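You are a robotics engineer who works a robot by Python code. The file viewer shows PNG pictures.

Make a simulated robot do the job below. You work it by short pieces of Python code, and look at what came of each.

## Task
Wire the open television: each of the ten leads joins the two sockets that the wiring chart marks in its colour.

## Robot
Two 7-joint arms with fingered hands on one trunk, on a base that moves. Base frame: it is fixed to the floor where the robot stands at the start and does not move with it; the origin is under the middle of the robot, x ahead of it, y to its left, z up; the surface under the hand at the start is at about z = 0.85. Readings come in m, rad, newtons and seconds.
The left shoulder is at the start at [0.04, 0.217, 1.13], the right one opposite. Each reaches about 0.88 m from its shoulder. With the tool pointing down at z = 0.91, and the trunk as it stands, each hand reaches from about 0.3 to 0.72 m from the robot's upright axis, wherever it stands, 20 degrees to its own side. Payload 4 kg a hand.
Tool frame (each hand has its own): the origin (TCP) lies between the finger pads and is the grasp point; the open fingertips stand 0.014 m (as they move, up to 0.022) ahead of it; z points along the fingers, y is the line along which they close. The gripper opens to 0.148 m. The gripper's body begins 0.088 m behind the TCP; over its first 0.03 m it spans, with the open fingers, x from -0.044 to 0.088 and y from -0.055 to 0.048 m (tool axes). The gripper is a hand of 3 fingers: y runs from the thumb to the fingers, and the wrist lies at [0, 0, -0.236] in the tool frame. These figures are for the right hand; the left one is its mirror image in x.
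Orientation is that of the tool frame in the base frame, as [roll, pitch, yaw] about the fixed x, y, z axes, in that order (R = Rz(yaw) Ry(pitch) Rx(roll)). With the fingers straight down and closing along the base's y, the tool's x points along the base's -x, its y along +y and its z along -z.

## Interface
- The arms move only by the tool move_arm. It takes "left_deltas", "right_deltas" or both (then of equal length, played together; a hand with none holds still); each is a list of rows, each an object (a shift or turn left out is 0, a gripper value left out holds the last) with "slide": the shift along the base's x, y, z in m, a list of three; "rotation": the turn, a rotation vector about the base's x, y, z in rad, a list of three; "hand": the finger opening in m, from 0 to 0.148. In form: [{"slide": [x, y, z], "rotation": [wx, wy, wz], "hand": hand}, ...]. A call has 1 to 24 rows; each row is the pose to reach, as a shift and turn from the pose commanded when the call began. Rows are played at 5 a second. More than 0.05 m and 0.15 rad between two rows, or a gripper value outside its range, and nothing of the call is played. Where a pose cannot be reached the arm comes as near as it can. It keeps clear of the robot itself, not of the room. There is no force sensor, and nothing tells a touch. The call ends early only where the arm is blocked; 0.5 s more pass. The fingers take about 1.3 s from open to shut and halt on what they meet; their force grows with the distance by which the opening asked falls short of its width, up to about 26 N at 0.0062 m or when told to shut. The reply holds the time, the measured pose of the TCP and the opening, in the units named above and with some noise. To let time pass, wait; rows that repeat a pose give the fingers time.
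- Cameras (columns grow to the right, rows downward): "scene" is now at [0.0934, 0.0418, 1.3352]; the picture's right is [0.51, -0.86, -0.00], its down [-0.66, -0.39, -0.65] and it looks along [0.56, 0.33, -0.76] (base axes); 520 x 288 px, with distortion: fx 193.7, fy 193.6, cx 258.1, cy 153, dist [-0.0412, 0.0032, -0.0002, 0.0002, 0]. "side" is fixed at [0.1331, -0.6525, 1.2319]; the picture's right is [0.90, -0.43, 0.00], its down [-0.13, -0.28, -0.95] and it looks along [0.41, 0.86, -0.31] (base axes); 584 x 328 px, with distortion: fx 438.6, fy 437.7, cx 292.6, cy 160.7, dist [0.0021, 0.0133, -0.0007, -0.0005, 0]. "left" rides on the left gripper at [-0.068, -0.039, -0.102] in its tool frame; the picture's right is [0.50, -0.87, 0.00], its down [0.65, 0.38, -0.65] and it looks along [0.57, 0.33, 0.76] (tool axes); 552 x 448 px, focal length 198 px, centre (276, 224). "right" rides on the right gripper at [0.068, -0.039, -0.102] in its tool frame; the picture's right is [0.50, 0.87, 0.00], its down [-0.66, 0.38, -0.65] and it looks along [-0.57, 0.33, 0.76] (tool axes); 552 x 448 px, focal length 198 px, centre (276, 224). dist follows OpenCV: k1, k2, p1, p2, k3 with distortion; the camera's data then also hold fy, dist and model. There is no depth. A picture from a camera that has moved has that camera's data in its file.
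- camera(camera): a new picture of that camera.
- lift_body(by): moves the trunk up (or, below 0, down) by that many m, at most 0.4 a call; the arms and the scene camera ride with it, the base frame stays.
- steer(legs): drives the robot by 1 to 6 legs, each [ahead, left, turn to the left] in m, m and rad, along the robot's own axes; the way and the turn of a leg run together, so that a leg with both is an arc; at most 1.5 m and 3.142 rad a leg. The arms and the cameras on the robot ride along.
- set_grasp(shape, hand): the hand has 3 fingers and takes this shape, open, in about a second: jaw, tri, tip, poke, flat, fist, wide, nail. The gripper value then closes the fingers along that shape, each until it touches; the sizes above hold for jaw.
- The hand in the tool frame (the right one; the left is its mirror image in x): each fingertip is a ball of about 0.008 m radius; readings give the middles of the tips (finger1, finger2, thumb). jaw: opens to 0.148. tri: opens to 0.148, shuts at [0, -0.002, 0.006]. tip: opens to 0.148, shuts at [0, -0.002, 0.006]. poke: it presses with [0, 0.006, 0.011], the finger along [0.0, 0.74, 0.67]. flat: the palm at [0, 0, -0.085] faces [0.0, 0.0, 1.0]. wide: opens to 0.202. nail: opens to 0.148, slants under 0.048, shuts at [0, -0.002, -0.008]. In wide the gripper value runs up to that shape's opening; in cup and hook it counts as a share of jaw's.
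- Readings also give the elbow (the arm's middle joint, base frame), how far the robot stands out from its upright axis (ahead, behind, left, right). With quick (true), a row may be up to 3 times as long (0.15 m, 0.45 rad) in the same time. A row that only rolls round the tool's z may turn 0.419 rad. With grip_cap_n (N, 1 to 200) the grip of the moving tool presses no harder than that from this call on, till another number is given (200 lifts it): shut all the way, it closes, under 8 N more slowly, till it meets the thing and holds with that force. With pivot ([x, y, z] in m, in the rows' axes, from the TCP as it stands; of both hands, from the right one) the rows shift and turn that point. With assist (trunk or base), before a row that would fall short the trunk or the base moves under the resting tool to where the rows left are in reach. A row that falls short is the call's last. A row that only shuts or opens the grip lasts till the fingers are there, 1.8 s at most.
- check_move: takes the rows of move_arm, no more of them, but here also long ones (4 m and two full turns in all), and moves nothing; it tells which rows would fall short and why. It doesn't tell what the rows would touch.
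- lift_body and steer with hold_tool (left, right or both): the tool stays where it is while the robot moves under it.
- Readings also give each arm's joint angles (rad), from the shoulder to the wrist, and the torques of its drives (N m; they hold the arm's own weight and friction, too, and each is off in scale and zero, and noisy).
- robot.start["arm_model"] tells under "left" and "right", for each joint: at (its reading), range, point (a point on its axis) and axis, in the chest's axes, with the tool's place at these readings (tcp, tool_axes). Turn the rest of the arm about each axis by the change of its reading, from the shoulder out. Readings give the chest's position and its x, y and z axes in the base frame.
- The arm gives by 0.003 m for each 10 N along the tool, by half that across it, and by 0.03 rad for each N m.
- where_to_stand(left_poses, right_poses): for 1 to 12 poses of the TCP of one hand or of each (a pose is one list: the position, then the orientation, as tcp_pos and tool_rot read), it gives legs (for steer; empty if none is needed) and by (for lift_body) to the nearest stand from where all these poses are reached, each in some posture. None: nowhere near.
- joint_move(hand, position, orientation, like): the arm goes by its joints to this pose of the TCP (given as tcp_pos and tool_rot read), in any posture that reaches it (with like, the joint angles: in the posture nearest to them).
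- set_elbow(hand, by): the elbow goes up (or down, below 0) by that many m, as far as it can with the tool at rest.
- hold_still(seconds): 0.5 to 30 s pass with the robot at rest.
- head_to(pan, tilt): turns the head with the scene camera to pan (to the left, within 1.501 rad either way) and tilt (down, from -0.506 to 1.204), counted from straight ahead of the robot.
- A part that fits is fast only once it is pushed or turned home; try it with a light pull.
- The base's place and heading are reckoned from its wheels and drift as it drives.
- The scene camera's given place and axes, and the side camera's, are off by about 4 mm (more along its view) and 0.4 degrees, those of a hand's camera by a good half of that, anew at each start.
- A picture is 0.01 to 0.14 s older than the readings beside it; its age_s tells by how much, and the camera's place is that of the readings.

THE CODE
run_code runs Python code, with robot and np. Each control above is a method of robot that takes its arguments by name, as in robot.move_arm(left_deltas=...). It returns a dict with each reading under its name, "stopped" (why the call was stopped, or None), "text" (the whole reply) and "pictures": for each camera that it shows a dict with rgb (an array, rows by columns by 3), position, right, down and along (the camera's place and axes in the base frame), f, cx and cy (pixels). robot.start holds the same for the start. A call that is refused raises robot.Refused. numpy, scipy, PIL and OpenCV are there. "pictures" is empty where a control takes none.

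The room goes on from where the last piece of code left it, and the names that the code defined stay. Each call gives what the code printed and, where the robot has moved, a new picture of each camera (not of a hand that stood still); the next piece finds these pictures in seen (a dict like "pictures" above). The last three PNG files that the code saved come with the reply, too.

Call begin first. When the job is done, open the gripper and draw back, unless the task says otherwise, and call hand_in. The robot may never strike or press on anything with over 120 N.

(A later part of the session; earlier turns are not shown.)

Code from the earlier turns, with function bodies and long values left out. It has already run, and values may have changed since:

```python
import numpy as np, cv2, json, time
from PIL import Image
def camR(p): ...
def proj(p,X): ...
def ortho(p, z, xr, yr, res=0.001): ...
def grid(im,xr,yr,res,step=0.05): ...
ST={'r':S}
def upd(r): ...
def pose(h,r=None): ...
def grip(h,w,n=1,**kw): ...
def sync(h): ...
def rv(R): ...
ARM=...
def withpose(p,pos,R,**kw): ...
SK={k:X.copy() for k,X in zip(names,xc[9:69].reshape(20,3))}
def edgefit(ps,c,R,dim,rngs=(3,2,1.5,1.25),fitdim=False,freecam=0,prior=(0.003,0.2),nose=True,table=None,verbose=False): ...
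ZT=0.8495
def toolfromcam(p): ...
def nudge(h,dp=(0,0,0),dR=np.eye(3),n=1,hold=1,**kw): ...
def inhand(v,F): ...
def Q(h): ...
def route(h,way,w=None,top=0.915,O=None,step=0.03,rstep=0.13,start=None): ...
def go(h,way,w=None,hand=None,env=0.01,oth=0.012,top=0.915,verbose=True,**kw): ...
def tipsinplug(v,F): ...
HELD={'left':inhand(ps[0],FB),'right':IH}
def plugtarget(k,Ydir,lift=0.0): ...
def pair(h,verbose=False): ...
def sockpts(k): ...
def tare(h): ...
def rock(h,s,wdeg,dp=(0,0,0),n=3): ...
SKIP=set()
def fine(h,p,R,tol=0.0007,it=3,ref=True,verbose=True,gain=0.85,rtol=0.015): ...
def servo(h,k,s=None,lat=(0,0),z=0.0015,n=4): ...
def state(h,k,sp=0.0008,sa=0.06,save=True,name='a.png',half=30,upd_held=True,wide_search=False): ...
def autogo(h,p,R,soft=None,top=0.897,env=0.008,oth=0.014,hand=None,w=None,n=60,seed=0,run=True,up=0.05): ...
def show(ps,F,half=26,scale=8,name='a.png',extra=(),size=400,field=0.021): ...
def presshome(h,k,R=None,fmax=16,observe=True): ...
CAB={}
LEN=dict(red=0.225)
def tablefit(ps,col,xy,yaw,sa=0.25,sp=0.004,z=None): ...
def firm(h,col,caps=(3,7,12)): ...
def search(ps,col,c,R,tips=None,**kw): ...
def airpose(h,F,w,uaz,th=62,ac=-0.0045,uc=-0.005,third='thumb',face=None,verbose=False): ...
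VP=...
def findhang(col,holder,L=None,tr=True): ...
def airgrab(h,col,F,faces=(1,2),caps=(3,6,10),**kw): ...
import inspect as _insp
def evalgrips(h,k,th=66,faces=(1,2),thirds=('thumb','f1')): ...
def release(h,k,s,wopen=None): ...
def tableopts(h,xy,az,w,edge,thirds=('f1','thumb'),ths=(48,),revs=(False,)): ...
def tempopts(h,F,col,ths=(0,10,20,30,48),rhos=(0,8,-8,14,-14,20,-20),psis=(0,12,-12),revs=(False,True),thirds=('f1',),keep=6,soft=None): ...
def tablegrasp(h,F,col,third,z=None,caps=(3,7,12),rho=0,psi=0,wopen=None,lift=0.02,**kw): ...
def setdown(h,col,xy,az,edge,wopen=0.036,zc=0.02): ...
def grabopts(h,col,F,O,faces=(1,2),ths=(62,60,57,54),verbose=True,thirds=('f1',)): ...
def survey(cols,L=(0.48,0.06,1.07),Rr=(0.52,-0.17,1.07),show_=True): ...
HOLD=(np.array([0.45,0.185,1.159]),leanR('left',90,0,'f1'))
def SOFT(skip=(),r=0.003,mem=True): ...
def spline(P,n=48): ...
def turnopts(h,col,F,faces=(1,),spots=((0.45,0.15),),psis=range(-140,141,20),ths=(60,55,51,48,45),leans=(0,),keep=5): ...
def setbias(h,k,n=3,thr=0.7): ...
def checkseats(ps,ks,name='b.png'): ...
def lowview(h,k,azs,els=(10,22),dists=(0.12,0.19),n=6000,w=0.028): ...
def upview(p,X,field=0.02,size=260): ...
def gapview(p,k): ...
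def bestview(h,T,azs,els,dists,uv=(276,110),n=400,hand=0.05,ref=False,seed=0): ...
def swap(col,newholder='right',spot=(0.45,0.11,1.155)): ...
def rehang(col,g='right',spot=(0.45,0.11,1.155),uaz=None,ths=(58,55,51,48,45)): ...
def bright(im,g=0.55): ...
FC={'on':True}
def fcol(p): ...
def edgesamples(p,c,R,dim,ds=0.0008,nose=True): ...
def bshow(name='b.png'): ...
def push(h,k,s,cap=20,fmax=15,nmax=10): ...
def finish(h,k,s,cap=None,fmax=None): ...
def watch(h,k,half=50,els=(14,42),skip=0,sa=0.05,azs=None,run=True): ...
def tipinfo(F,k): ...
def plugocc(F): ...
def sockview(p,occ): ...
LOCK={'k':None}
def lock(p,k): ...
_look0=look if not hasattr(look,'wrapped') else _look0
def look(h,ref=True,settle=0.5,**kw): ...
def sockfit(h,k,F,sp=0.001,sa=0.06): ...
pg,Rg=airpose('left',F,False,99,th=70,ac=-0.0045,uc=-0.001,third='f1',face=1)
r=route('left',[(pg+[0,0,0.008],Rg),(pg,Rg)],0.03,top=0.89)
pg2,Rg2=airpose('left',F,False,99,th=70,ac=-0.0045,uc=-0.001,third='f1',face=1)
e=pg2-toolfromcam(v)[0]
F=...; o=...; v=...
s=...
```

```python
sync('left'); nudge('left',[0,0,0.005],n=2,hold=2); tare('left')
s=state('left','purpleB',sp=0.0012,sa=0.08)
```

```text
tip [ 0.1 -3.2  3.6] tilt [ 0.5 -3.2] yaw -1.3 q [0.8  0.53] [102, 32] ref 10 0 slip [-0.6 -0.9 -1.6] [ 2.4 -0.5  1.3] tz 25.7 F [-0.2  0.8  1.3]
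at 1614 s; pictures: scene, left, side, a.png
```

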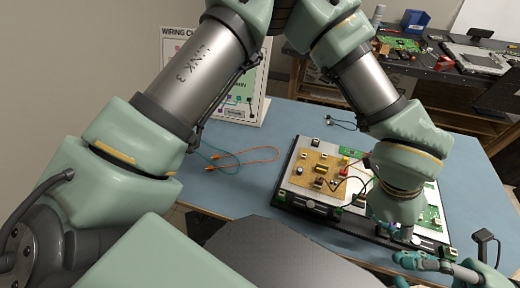

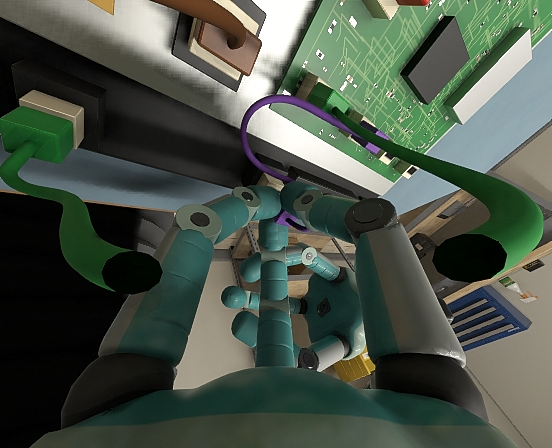

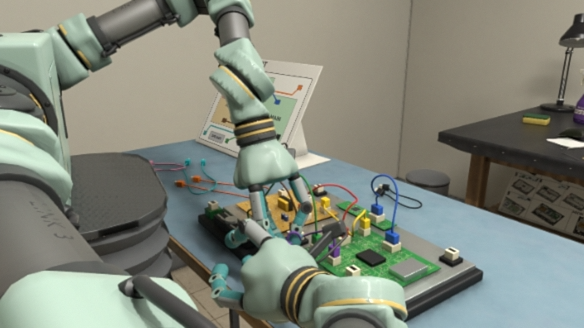

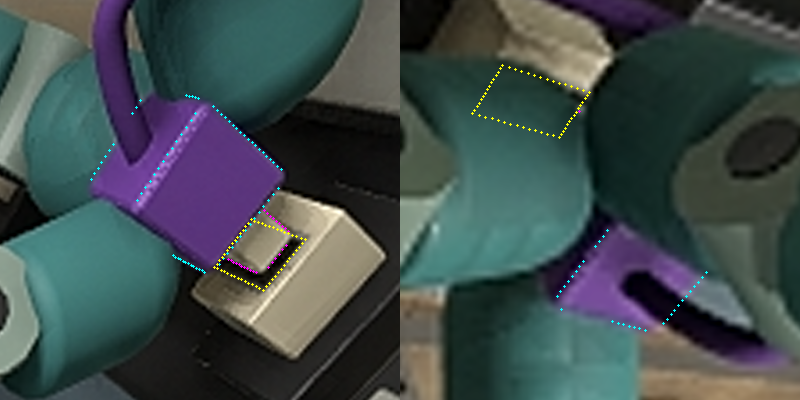

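```python
s=servo('left','purpleB',s); bshow()
```

```text
tip [0.7 0.2 1.2] tilt [-0.   0.7] yaw 1.2 q [0.82 0.7 ] [102, 44] ref 10 10 slip [0.2 0.5 0.3] [1.2 0.3 1.5] tz 23.4 F [-0.6  0.1  1.1]
tip [-0.1  1.   0.6] tilt [0.5 1.8] yaw 1.0 q [0.8  0.77] [86, 35] ref 10 10 slip [-0.1  0.3 -0.3] [ 1.7 -0.1  0.7] tz 23.0 F [-0.4  0.1  0.5]
tip [0.5 0.1 2. ] tilt [0.1 1. ] yaw -1.3 q [0.8  0.66] [103, 50] ref 10 0 slip [-0.   0.7  0.6] [ 0.6  0.2 -1.3] tz 23.6 F [-0.1 -0.   0.3]
tip [-0.3  0.3  1.5] tilt [ 0.4 -0.6] yaw -0.1 q [0.76 0.73] [103, 41] ref 10 0 slip [ 0.  -0.7 -0.4] [-1.1 -0.5  0.2] tz 23.4 F [-0.   0.2  0.3]
[[-0.4, 11.8, 1.6], [-1.4, 1.6, -11.6], [-2.7, 1.8, 11.6]]
at 1619 s; pictures: scene, side, b.png
```

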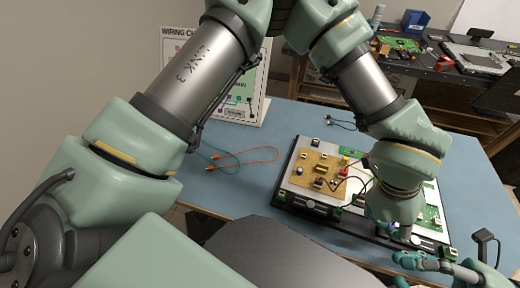

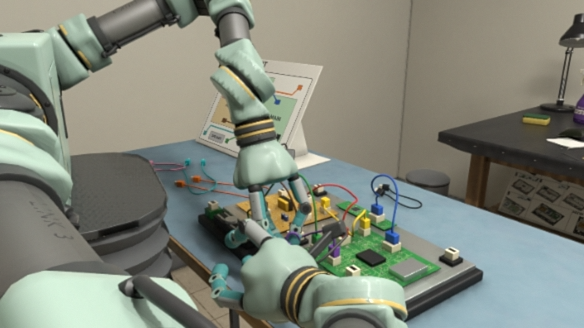

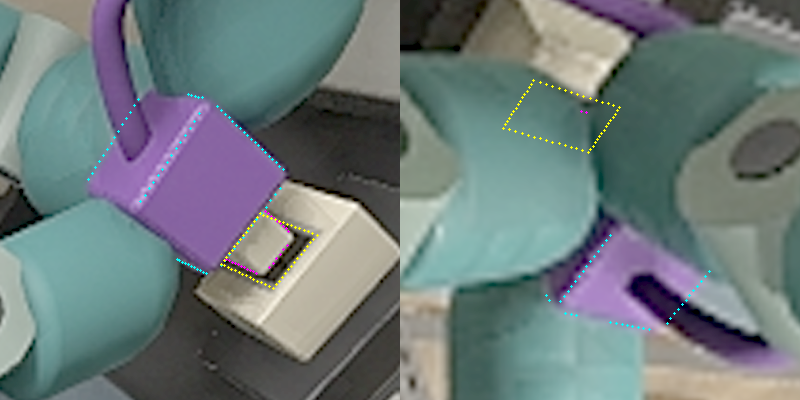

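```python
s=push('left','purpleB',s,cap=0,fmax=12); bshow('a.png')
```

```text
tip [ 0.1  0.9 -1.2] tilt [1.  0.6] yaw 1.3 q [0.78 0.7 ] [85, 44] ref 10 10 slip [0.4 0.4 0.1] [ 1.2 -0.3  1.3] tz 20.5 F [0.7 1.2 2.4]
tip [ 0.1  0.7 -2.3] tilt [ 1.3 -1.3] yaw 0.8 q [0.74 0.77] [84, 44] ref 10 10 slip [-0.1 -0.5  0.8] [-1.7 -0.6 -0.4] tz 18.7 F [0.3 1.3 4.6]
tip [ 0.3  1.5 -2.9] tilt [ 1.2 -0.5] yaw 0.2 q [0.77 0.67] [84, 33] ref 10 10 slip [-0.3 -0.4  0.2] [ 0.7 -0.5 -0.7] tz 17.8 F [0.8 1.8 6.6]
tip [ 0.3  1.2 -4.7] tilt [0.1 0. ] yaw -0.4 q [0.79 0.68] [85, 53] ref 10 10 slip [0.3 0.2 1.4] [ 0.5  0.3 -0.6] tz 14.7 F [0.6 4.3 9.1]
tip [ 0.3  1.1 -5.4] tilt [ 0.3 -1.9] yaw -2.2 q [0.71 0.6 ] [89, 68] ref 10 10 slip [ 0.1 -0.5  1.7] [-1.8 -0.6 -1.8] tz 12.3 F [0.1 4.9 9.5]
tip [ 0.   0.3 -6.8] tilt [-0.2 -1.6] yaw -2.3 q [0.73 0.67] [88, 66] ref 10 10 slip [-0.1 -0.9 -0.4] [-0.8  0.5 -0. ] tz 11.4 F [-0.5  3.5 12.7]
[[1.1, 11.6, 0.4], [1.8, 4.1, -10.8], [0.5, 4.5, 11.1]]
at 1627 s; pictures: scene, left, side, a.png
```

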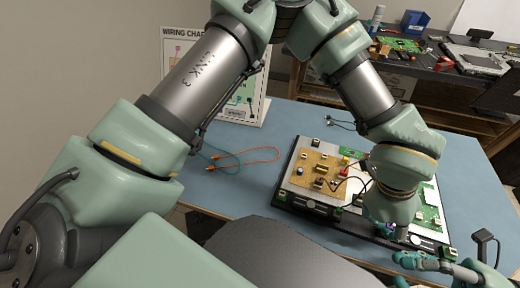

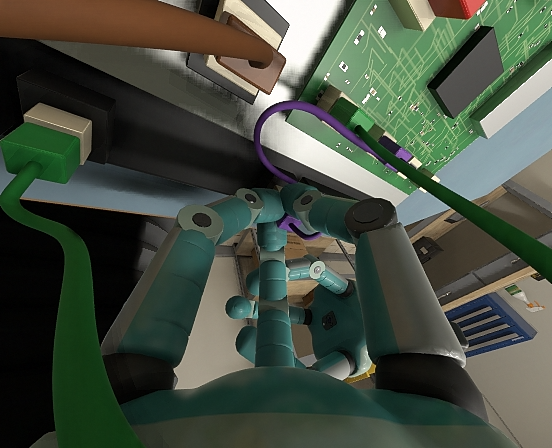

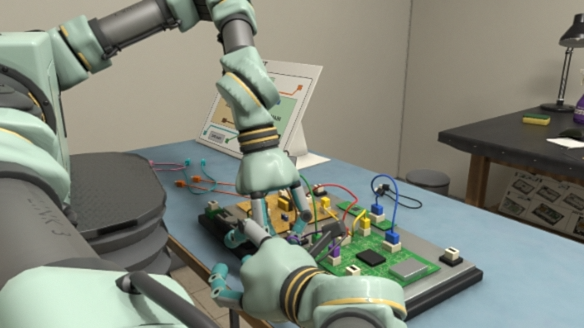

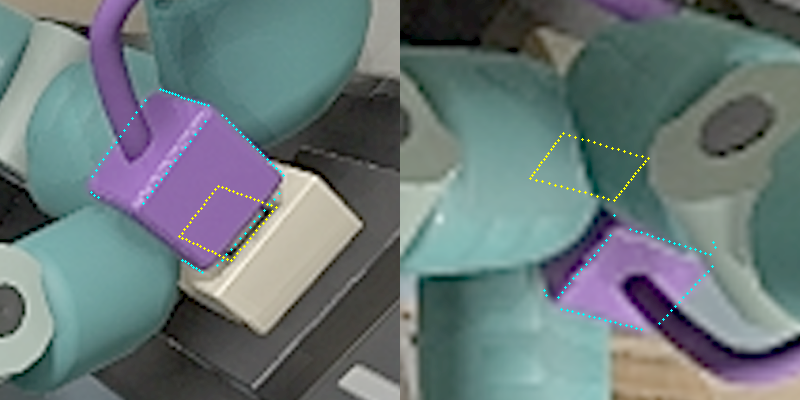

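```python
F=release('left','purpleB',s); bshow('a.png')
```

```text
unload F [4.2 0.4]
purpleB tip [-0.27 -0.39 -6.47] tilt [-1.2  2.2] q [0.81 0.61] ref [10, 10]
at 1632 s; pictures: scene, left, side, a.png
```

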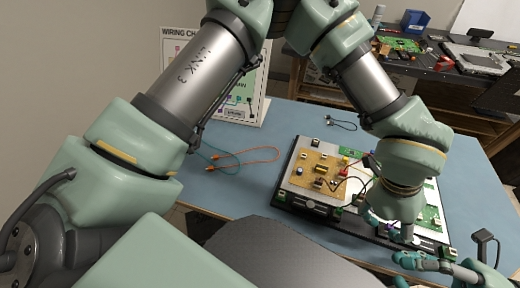

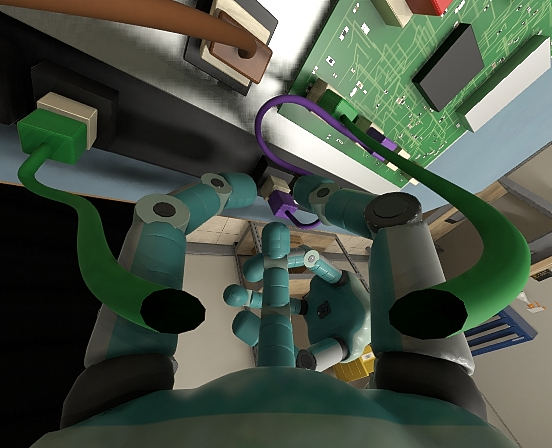

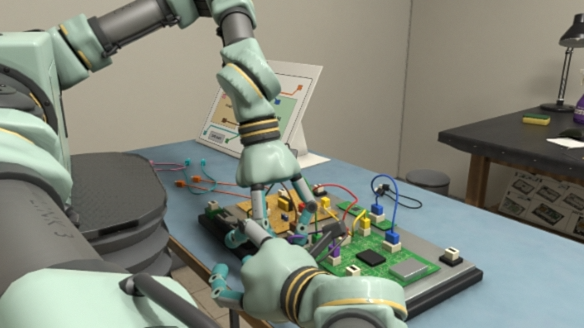

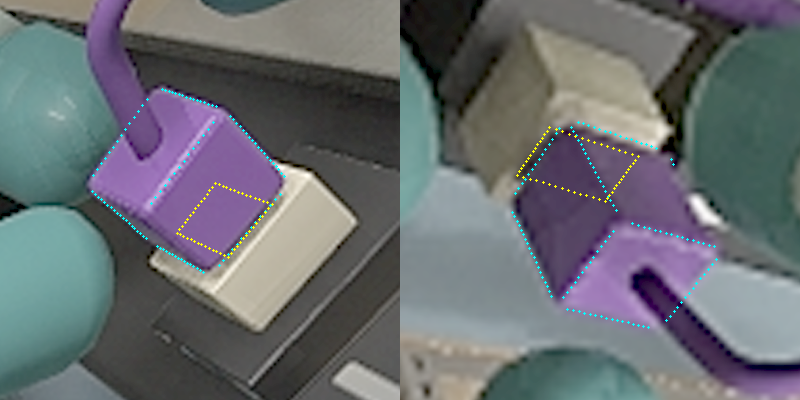

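```python
F=presshome('left','purpleB'); bshow('a.png')
```

```text
fine [[-0.1, -0.5, -0.4]] [-0.  -0.2 -0.1]
press (F,tz) [(3.9, 29.2), (6.5, 28.6), (10.8, 27.7), (16.1, 27.1)] [11.4 10.5 10.5]
purpleB tip [-0.13  0.19 -8.11] tilt [-0.9  2.9] q [0.87 0.79] ref [10, 12]
at 1646 s; pictures: scene, left, side, a.png
```

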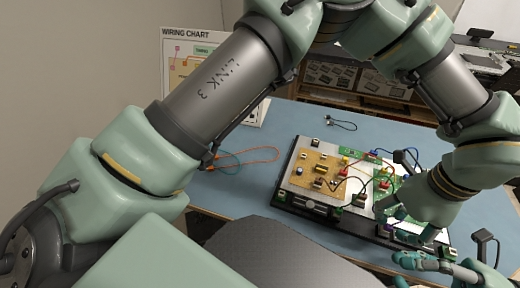

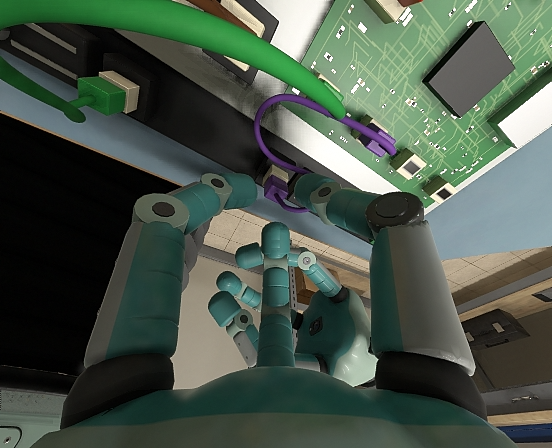

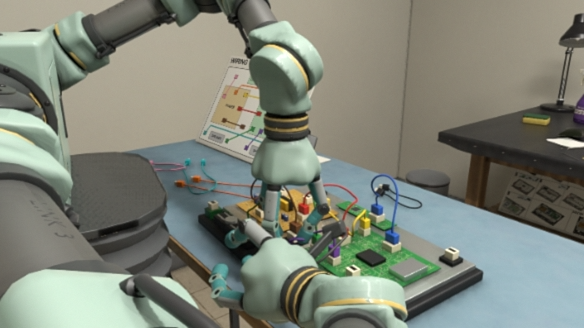

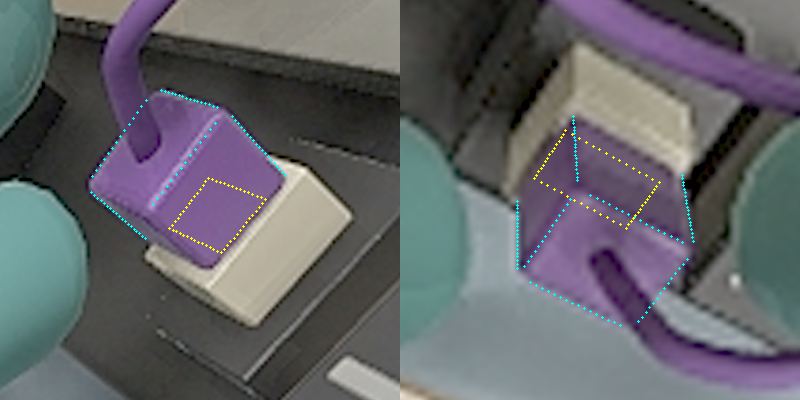

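```python
sync('left'); nudge('left',[0,0,0.03],n=5,hold=1); v=look('left'); nudge('left',[0,0,0.04],n=4,hold=1)
```

```text
at 1650 s; pictures: scene, left, side
```

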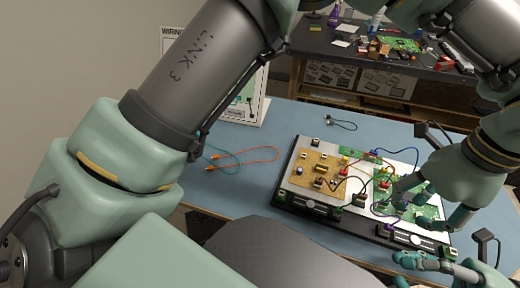

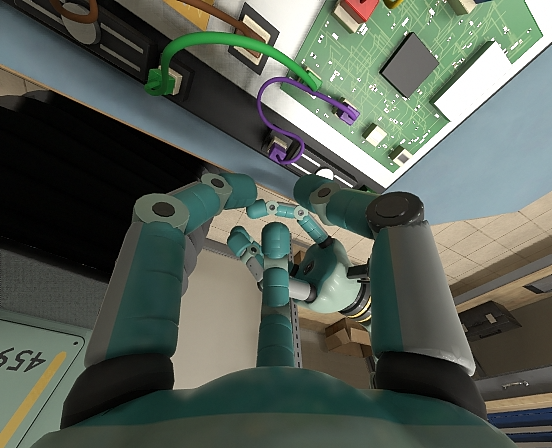

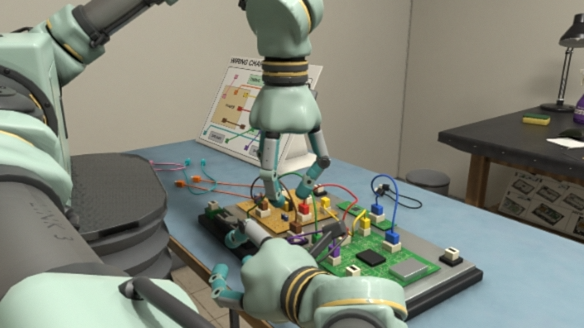

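```python
pR=look('right'); pL=look('left')
im=gapview(pR,'purpleB'); Image.fromarray(im).save('a.png') if isinstance(im,np.ndarray) else None
Image.fromarray(pR['rgb']).resize((1104,896),Image.LANCZOS).save('b.png')
```

```text
purpleB tip [-0.32 -1.12 -7.84] tilt [-1.2 -1.2] q [0.88] ref [10]
at 1651 s; pictures: scene, side, a.png, b.png
```

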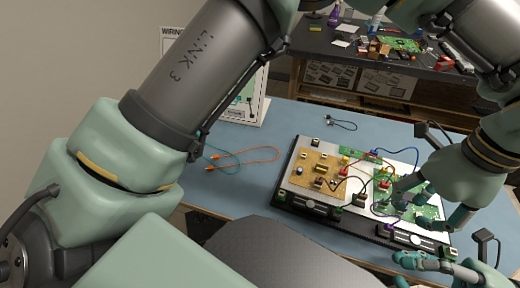

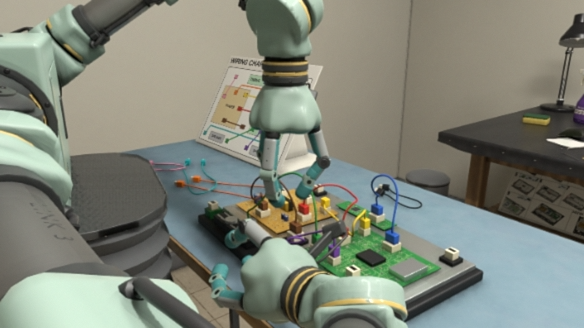

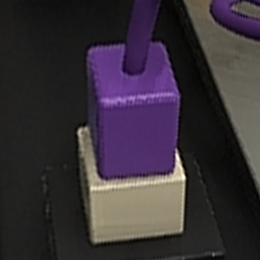

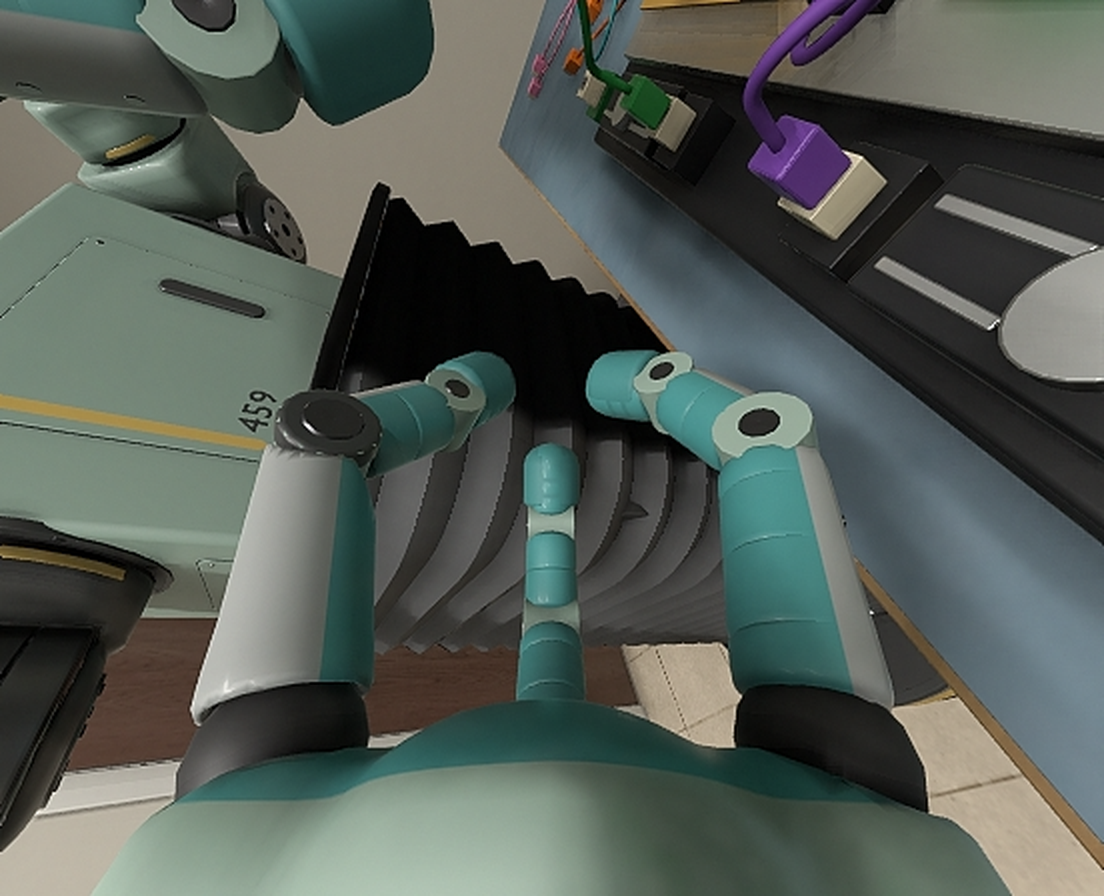

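```python
LOCK['k']=None
CAB['purple']=spline([SK['purpleA']+[0,0,0.016],(0.438,-0.14,0.93),(0.42,-0.10,0.92),(0.395,-0.115,0.92),(0.39,-0.15,0.935),SK['purpleB']+[0,0,0.016]])
print(pose('left')[0],np.round(Q('left'),2),pose('right')[0],np.round(Q('right'),2),VP['left'][0],VP['right'][0],HOLD[0])
sync('left'); nudge('left',[0,0,0.04],n=2,hold=1)
autogo('left',np.array((0.48,0.06,1.07)),VP['left'][1],soft=SOFT(),hand=0.05)
sync('right'); nudge('right',[0,-0.02,0.06],n=3,hold=1)
ps=survey(['green','purple'])
```

```text
[ 0.373  -0.1352  1.0037] [ 2.22 -0.17 -1.94  1.62 -1.26  1.35  0.79] [ 0.2894 -0.1641  0.9301] [ 1.31  1.36 -1.82  2.16 -0.55  0.97 -2.1 ] [0.44 0.18 1.03] [0.42 0.06 1.03] [0.45  0.185 1.159]
autogo left try 0 env 0.122 oth 0.052 [ 2.11  0.65 -1.89  1.81 -1.25  1.2   0.24] 8
autogo left try 0 env 0.140 oth 0.122 [ 2.1   0.64 -1.87  1.8  -1.26  1.22  0.24] 1
autogo right try 0 env 0.027 oth 0.064 [ 2.06  0.74 -1.91  1.51 -1.24  1.55 -0.41] 11
green cost 0.39 len 0.234 [[0.435, -0.118, 0.923], [0.434, -0.106, 0.968], [0.426, -0.075, 0.998], [0.398, -0.05, 0.983], [0.365, -0.037, 0.943], [0.356, -0.028, 0.916]]
purple cost 0.66 len 0.214 [[0.449, -0.163, 0.921], [0.475, -0.177, 0.953], [0.465, -0.177, 0.978], [0.443, -0.168, 0.98], [0.415, -0.154, 0.955], [0.378, -0.137, 0.919]]
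at 1659 s; pictures: scene, right, left, side, a.png
```

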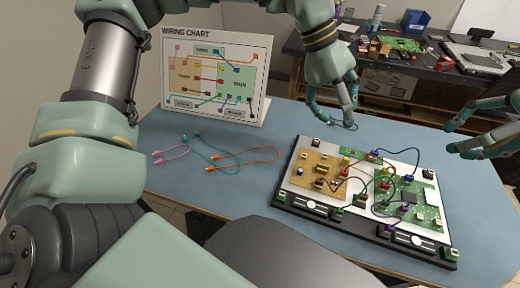

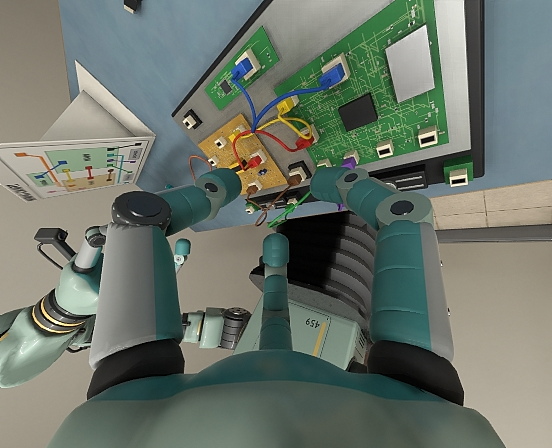

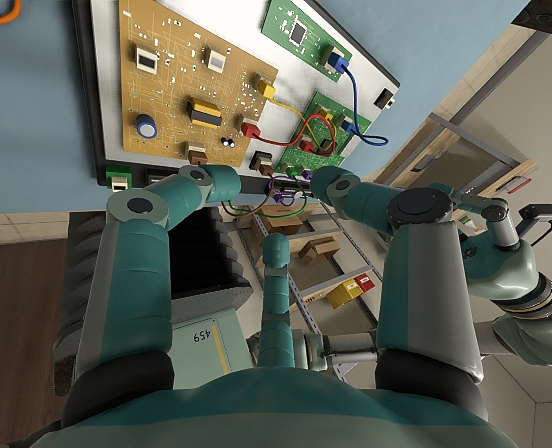

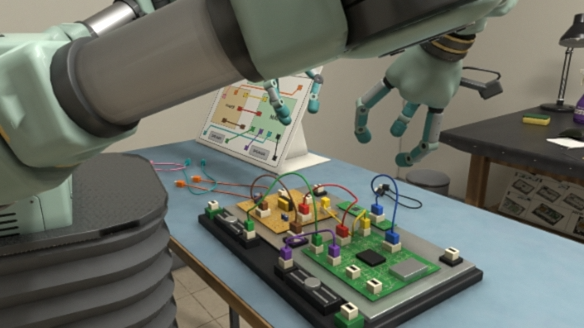

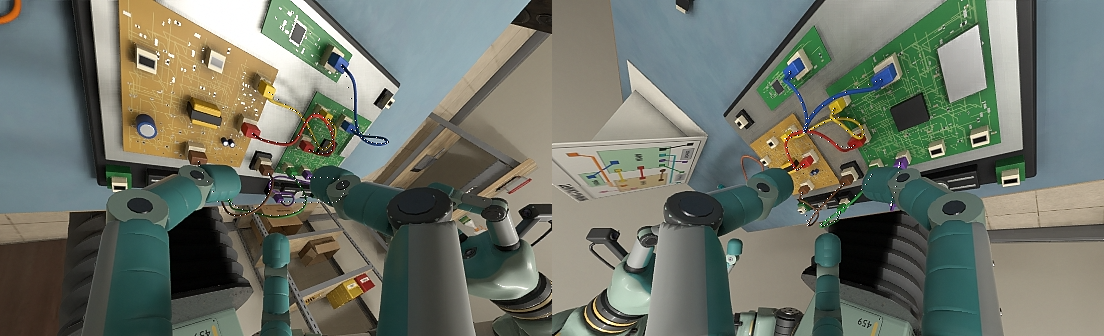

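```python
CAB['purple']=spline([SK['purpleA']+[0,0,0.016],(0.438,-0.145,0.93),(0.42,-0.10,0.92),(0.395,-0.115,0.92),(0.385,-0.145,0.935),SK['purpleB']+[0,0,0.016]])
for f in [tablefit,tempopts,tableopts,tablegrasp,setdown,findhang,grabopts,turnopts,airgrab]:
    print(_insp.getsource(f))
```

```text
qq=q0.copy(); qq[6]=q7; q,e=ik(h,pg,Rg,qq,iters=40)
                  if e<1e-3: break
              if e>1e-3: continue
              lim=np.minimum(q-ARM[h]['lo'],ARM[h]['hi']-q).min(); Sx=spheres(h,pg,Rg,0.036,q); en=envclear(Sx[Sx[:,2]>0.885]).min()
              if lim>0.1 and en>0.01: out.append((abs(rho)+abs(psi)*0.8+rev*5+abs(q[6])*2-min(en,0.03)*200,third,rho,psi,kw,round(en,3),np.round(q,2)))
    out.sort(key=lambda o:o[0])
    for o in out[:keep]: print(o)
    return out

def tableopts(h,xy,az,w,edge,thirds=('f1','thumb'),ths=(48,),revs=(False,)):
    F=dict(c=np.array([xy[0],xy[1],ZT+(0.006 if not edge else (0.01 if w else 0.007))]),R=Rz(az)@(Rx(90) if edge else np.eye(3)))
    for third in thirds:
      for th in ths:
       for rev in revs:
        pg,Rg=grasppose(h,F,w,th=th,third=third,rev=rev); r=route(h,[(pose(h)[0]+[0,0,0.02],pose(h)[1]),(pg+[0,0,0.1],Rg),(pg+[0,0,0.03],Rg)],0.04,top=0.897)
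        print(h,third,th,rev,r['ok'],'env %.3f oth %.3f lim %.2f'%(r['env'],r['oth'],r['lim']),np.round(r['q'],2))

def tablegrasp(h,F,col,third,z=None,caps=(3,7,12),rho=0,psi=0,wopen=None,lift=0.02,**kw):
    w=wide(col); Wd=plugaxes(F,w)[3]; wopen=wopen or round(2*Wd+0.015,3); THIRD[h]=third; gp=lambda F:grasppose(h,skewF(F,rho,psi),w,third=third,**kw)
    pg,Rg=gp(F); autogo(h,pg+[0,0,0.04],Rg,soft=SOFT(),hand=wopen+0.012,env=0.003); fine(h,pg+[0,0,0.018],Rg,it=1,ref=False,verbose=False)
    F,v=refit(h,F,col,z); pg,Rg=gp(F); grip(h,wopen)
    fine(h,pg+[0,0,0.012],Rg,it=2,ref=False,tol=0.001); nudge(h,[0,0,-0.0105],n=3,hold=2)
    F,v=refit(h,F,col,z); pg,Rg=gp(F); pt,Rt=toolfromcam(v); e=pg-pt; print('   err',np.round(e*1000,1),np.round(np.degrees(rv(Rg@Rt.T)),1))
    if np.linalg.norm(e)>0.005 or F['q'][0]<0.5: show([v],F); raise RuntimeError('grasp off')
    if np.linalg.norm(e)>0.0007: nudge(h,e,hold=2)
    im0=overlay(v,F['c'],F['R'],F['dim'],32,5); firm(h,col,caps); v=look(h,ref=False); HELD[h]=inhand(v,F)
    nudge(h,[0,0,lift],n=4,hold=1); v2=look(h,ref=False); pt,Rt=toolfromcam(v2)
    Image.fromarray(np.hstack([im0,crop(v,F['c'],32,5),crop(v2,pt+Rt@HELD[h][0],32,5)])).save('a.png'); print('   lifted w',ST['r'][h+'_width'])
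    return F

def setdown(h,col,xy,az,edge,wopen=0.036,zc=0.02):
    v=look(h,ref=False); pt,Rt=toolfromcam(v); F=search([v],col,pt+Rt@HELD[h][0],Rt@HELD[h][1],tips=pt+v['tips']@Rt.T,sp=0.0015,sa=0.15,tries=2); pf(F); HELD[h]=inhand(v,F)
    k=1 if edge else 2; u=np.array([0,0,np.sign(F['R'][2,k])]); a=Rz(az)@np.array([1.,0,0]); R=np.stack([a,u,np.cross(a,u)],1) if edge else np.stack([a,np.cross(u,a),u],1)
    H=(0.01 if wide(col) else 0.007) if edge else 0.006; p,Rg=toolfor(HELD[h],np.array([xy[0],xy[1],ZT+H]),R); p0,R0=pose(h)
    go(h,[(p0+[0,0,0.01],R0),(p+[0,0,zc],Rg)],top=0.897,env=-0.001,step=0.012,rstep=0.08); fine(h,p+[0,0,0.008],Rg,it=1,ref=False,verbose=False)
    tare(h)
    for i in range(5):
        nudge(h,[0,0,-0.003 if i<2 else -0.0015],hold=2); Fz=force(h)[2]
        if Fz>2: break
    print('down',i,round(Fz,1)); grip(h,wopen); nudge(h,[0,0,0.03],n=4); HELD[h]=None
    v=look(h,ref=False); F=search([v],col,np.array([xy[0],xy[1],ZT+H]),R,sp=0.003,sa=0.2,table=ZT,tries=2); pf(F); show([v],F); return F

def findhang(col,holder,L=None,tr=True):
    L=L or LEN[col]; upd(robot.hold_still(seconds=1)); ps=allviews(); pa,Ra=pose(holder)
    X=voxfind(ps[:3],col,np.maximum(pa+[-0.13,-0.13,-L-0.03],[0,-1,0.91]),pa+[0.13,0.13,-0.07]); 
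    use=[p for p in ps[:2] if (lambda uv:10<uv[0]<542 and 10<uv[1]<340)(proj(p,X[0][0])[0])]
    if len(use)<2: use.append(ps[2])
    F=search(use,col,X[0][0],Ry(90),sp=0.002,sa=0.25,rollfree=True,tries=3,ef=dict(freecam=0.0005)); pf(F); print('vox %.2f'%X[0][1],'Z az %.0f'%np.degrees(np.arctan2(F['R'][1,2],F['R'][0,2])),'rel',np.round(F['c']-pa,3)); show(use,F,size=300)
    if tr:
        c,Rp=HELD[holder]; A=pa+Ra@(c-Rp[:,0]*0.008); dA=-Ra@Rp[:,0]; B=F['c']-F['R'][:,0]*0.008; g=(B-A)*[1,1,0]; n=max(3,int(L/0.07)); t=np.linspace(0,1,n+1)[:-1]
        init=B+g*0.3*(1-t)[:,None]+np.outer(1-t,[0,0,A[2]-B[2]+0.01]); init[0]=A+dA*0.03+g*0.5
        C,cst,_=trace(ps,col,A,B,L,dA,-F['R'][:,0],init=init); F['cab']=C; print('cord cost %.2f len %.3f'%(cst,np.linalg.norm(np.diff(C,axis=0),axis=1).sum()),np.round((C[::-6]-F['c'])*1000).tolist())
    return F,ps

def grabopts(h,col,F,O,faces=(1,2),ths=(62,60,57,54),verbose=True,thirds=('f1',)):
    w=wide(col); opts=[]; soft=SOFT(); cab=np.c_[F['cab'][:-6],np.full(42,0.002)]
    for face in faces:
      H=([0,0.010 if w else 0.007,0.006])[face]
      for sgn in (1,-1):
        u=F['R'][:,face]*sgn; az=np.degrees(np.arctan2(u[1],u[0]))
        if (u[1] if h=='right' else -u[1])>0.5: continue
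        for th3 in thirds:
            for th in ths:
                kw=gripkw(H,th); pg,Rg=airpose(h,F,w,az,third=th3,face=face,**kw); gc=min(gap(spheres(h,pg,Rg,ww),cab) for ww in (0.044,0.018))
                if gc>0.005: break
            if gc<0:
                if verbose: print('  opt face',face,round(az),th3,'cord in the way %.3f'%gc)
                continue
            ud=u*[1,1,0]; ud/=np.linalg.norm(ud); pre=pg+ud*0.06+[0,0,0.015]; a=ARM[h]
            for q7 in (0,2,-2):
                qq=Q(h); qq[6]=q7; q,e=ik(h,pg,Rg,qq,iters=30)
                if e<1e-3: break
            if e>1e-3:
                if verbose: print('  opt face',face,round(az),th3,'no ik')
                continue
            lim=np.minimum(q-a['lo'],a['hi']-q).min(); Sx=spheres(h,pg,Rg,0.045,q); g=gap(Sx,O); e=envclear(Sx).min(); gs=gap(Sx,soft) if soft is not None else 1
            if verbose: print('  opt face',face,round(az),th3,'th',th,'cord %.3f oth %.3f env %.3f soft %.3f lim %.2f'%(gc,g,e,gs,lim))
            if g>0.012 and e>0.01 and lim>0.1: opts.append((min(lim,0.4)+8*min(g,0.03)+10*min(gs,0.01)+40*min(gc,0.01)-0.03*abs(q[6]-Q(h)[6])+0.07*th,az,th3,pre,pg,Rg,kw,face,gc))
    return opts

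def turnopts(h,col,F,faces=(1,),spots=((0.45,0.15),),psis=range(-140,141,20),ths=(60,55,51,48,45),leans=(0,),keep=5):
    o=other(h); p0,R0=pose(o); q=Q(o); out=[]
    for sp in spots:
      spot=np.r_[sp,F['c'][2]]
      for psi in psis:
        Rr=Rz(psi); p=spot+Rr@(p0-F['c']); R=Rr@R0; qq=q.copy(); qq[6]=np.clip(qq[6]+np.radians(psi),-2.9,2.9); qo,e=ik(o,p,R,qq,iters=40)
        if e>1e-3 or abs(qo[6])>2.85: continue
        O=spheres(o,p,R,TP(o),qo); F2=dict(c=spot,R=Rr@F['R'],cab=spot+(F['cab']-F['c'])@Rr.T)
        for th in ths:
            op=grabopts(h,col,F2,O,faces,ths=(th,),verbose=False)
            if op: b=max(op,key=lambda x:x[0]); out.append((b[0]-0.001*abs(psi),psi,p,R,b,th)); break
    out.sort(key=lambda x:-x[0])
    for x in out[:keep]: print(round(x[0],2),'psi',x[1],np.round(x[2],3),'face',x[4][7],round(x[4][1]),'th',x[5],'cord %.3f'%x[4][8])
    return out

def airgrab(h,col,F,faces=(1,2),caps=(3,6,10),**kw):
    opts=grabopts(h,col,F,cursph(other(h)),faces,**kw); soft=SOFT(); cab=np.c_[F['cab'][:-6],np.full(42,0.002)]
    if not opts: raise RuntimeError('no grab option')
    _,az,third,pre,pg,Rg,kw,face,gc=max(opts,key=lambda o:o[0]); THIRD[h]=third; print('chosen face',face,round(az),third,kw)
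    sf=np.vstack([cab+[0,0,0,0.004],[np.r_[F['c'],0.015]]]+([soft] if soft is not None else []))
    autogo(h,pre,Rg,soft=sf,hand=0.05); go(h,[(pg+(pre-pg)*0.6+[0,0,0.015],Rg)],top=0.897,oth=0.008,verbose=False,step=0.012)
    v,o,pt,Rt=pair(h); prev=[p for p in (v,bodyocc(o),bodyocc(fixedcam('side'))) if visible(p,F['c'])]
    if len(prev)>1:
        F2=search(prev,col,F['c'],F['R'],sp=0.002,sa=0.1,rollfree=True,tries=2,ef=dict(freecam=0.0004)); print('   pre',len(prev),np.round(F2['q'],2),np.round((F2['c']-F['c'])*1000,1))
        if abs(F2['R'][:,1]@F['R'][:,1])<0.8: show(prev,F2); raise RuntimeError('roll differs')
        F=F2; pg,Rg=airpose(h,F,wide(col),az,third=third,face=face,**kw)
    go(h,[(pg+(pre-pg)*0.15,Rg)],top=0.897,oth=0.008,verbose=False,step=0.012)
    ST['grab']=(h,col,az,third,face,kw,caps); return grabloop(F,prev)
at 1659 s; pictures: none, as the robot has not moved
```

```python
autogo('right',np.array([0.50,-0.25,1.10]),VP['right'][1],soft=SOFT(),hand=0.05)
v=bestview('left',(0.39,0.42,ZT),(-180,180),(65,89),(0.24,0.30),uv=(276,110))
print(np.round(Q('left'),2),pose('left')[0])
```

```text
autogo right try 0 env 0.103 oth 0.103 [ 2.2   0.88 -2.02  1.49 -1.25  1.72 -0.62] 3
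autogo left try 0 env 0.121 oth 0.129 [ 2.5   1.31 -2.39  1.94 -1.82  1.91 -0.45] 13
[48.99 71.75  0.24]
[ 2.38  1.33 -2.22  1.93 -1.88  1.99 -0.48] [0.3714 0.4187 0.987 ]
at 1665 s; pictures: scene, right, left, side
```

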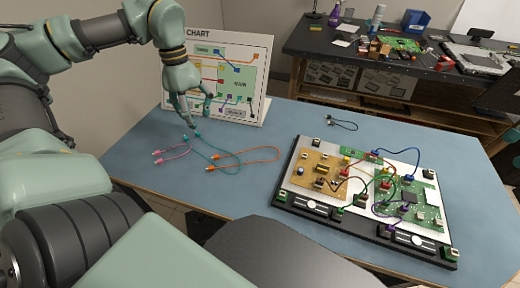

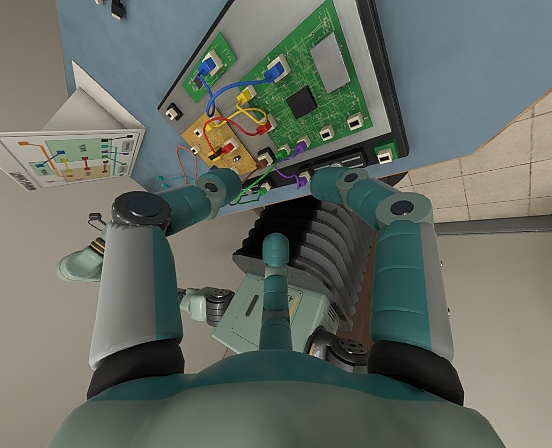

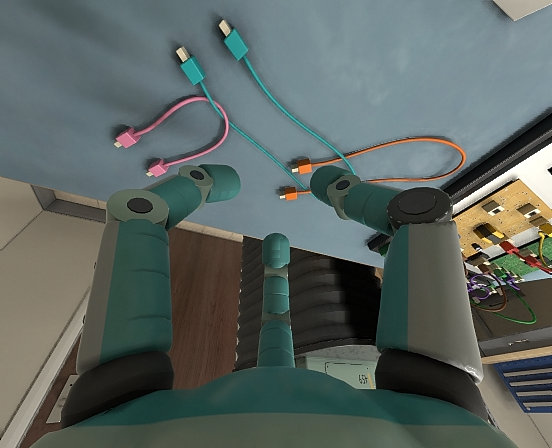

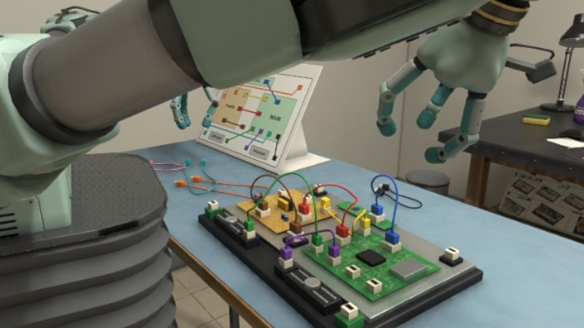

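```python
v1=v
v2=bestview('left',(0.35,0.34,ZT),(-180,180),(60,89),(0.17,0.21),uv=(276,100))
xr,yr=(0.22,0.54),(0.18,0.58)
Image.fromarray(grid(ortho(v1,ZT+0.002,xr,yr,0.0005),xr,yr,0.0005)).save('a.png')
xr,yr=(0.27,0.43),(0.24,0.44)
Image.fromarray(grid(ortho(v2,ZT+0.002,xr,yr,0.00025),xr,yr,0.00025)).save('b.png')
```

```text
autogo left try 0 env 0.058 oth 0.269 [ 2.17  1.3  -2.18  2.25 -1.75  1.68 -0.02] 5
[48.99 68.16  0.17]
at 1667 s; pictures: scene, left, side, a.png, b.png
```

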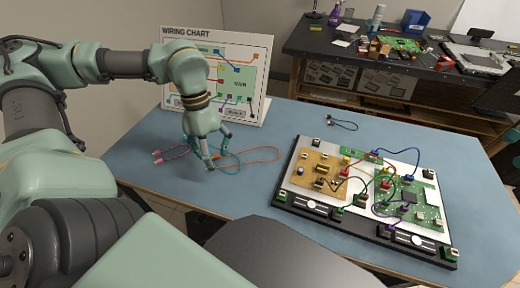

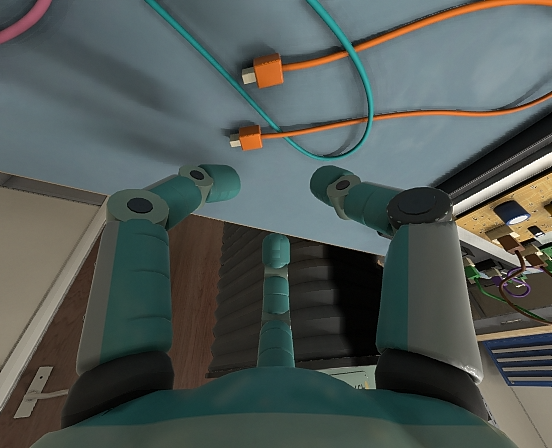

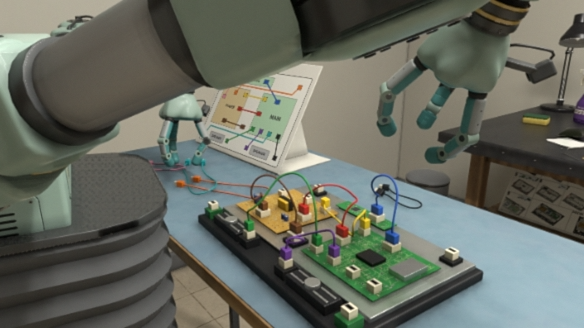

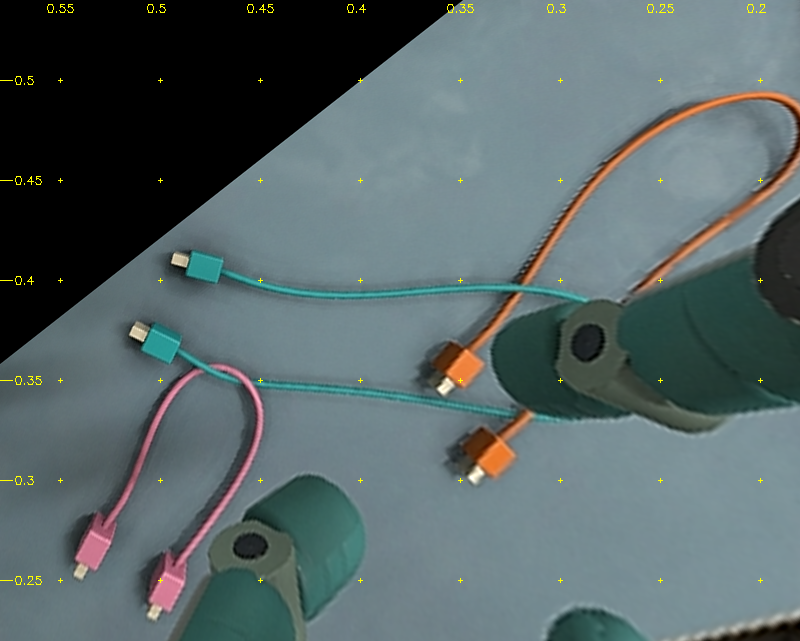

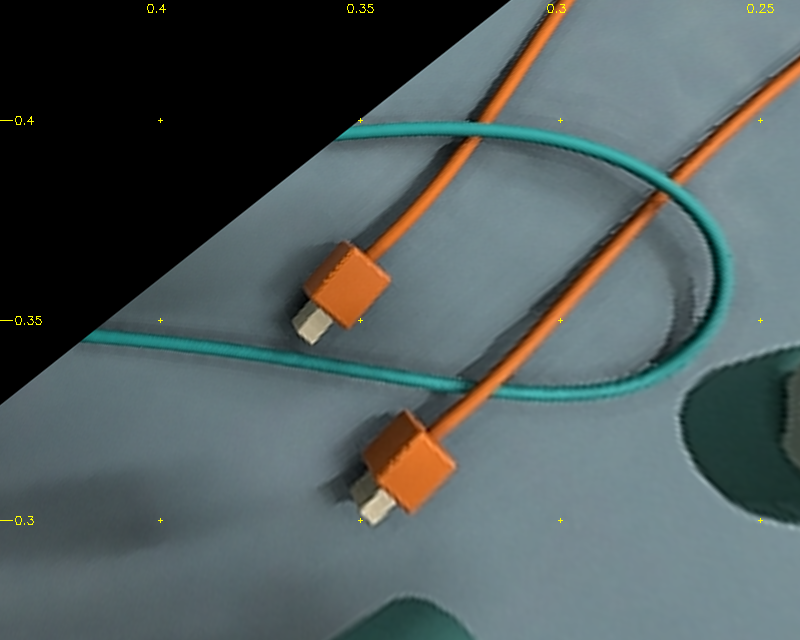

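```python
print({k:ST['r'][k] for k in ST['r'] if 'chest' in k or 'stand' in k or 'out' in k or 'trunk' in k or 'body' in k})
print(ARM['left']['lo'],ARM['left']['hi'])
xr,yr=(0.32,0.42),(0.42,0.54)
Image.fromarray(grid(ortho(v1,ZT+0.002,xr,yr,0.0002),xr,yr,0.0002)).save('a.png')
```

```text
{'trunk travel left (down, up)': [-0.302, 0.203], 'stands out': [0.604, 0.276, 0.636, 0.556], 'chest position': [0.0031, 0.001, 1.1288], 'chest axes': [[1.0, 0.0, -0.0037], [0.0, 1.0, -0.0003], [0.0037, 0.0003, 1.0]]}
[-1.1519 -0.4014 -2.5656  0.0349 -2.8623 -2.8623 -3.002 ] [2.9671 2.5656 2.5656 2.5133 2.8623 2.8623 3.002 ]
at 1667 s; pictures: a.png
```

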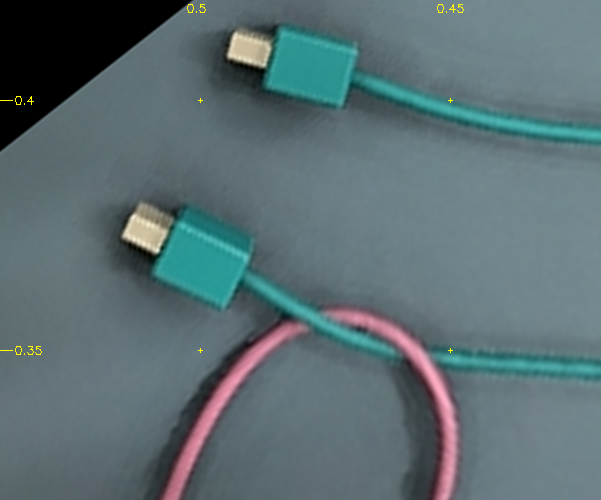

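```python
FC['on']=False; LEN['teal']=0.48; LEN['orange']=0.46; LEN['black']=0.22; LEN['pink']=0.22
T1=tablefit([v1],'teal',(0.406,0.477),77); T2=tablefit([v1],'teal',(0.368,0.499),65)
for dz in (0,0.15):
    old=list(ST['r']['chest position']); ST['r']['chest position']=list(np.array(old)+[0,0,dz]); print('trunk +',dz)
    try:
        for k in ('tealA','tealB'):
            for h in ('left','right'): evalgrips(h,k,th=72,thirds=('f1',))
    finally: ST['r']['chest position']=old
show([v1],T1)
```

```text
c [0.408  0.4779 0.8561] a [ 0.244  0.97  -0.001] Y [ 0.01  -0.001  1.   ] q [0.76] sd [0.5 0.5 0.6 0.6 0.5 0.6] s [132. 132.]
   on edge az 76
c [0.3707 0.4987 0.856 ] a [ 0.429  0.903 -0.001] Y [ 0.007 -0.002  1.   ] q [0.74] sd [0.5 0.5 0.6 0.5 0.5 0.6] s [143. 143.]
   on edge az 65
trunk + 0
  tealA left face 1 f1 lean 99 env -0.0090 soft -0.011 lim 0.32 q7 0.8
  tealA left face 1 f1 lean -81 no ik
  tealA left face 2 f1 lean 9 no ik
  tealA left face 2 f1 lean 189 env 0.0043 soft 0.007 lim 0.05 q7 2.4
  tealA right face 1 f1 lean 99 env -0.0090 soft -0.011 lim 0.08 q7 2.8
  tealA right face 1 f1 lean -81 env 0.0048 soft 0.032 lim 0.59 q7 -0.2
  tealA right face 2 f1 lean 9 env 0.0043 soft 0.007 lim 0.61 q7 -1.9
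  tealA right face 2 f1 lean 189 env 0.0043 soft 0.007 lim 0.20 q7 1.8
  tealB left face 1 f1 lean 99 env 0.0048 soft 0.074 lim 0.04 q7 0.8
  tealB left face 1 f1 lean -81 env 0.0048 soft 0.021 lim 0.32 q7 -2.2
  tealB left face 2 f1 lean 9 env 0.0043 soft 0.049 lim 0.42 q7 -1.0
  tealB left face 2 f1 lean 189 no ik
  tealB right face 1 f1 lean 99 env 0.0048 soft 0.074 lim 0.06 q7 -2.6
  tealB right face 1 f1 lean -81 env 0.0048 soft 0.033 lim 0.47 q7 0.8
  tealB right face 2 f1 lean 9 env 0.0043 soft 0.055 lim 0.30 q7 -1.2
  tealB right face 2 f1 lean 189 env 0.0043 soft 0.055 lim 0.26 q7 2.5
trunk + 0.15
  tealA left face 1 f1 lean 99 env -0.0090 soft -0.011 lim 0.31 q7 0.7
  tealA left face 1 f1 lean -81 no ik
  tealA left face 2 f1 lean 9 no ik
  tealA left face 2 f1 lean 189 env 0.0043 soft 0.007 lim 0.05 q7 2.2
  tealA right face 1 f1 lean 99 env -0.0090 soft -0.011 lim 0.27 q7 -2.7
  tealA right face 1 f1 lean -81 env 0.0048 soft 0.032 lim 0.69 q7 -0.2
  tealA right face 2 f1 lean 9 env 0.0043 soft 0.007 lim 0.58 q7 -1.8
  tealA right face 2 f1 lean 189 env 0.0043 soft 0.007 lim 0.24 q7 2.2
  tealB left face 1 f1 lean 99 env 0.0048 soft 0.074 lim 0.16 q7 1.1
  tealB left face 1 f1 lean -81 env 0.0048 soft 0.021 lim 0.42 q7 -2.1
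  tealB left face 2 f1 lean 9 env 0.0043 soft 0.049 lim 0.52 q7 -1.0
  tealB left face 2 f1 lean 189 env 0.0043 soft 0.055 lim 0.03 q7 -3.0
  tealB right face 1 f1 lean 99 env 0.0048 soft 0.074 lim 0.08 q7 -2.6
  tealB right face 1 f1 lean -81 env 0.0048 soft 0.033 lim 0.53 q7 0.9
  tealB right face 2 f1 lean 9 env 0.0043 soft 0.055 lim 0.27 q7 -1.2
  tealB right face 2 f1 lean 189 env 0.0043 soft 0.055 lim 0.17 q7 2.8
at 1667 s; pictures: a.png
```

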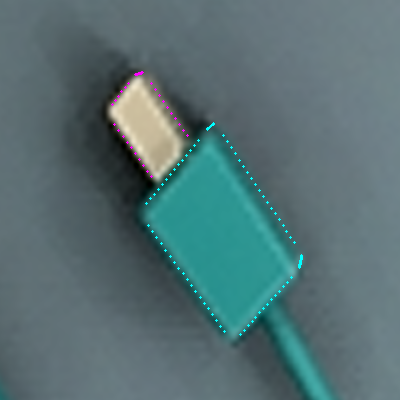

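```python
r=robot.lift_body(by=0.15); upd(r); print(r['text'][:600]); sync('left'); sync('right')
tableopts('left',T1['c'][:2],76,False,True,thirds=('f1',),ths=(49,))
```

```text
clock: 1669.9
left_tcp_pos: [0.3186, 0.3202, 1.0752]
left_tool_rot: [3.087, -0.226, -1.94]
left_width: 0.0505
left_shape: jaw
left_fingertips: [[-0.0283, 0.0166, 0.0056], [0.0296, 0.0162, 0.0062], [-0.0004, -0.0319, 0.0061]]
left_joint angles: [2.133, 1.311, -2.135, 2.255, -1.765, 1.688, -0.019]
left_joint torques: [8.49, -5.98, 5.64, -0.46, 0.25, 0.15, 0.01]
left_elbow: [0.1473, 0.5633, 1.3307]
right_tcp_pos: [0.5001, -0.2491, 1.2522]
right_tool_rot: [-2.863, 0.445, -0.895]
right_width: 0.0493
right_shape: jaw
right_fingertips: [[0.0284, 0.0169, 0.0054], [-0.0289, 0.0169, 0.0064], [0.0, -0.03
left f1 49 False False env 0.112 oth 0.492 lim 0.00 [ 1.83  0.87 -2.51  2.09 -2.81  1.94 -0.01]
at 1670 s; pictures: scene, right, left, side
```

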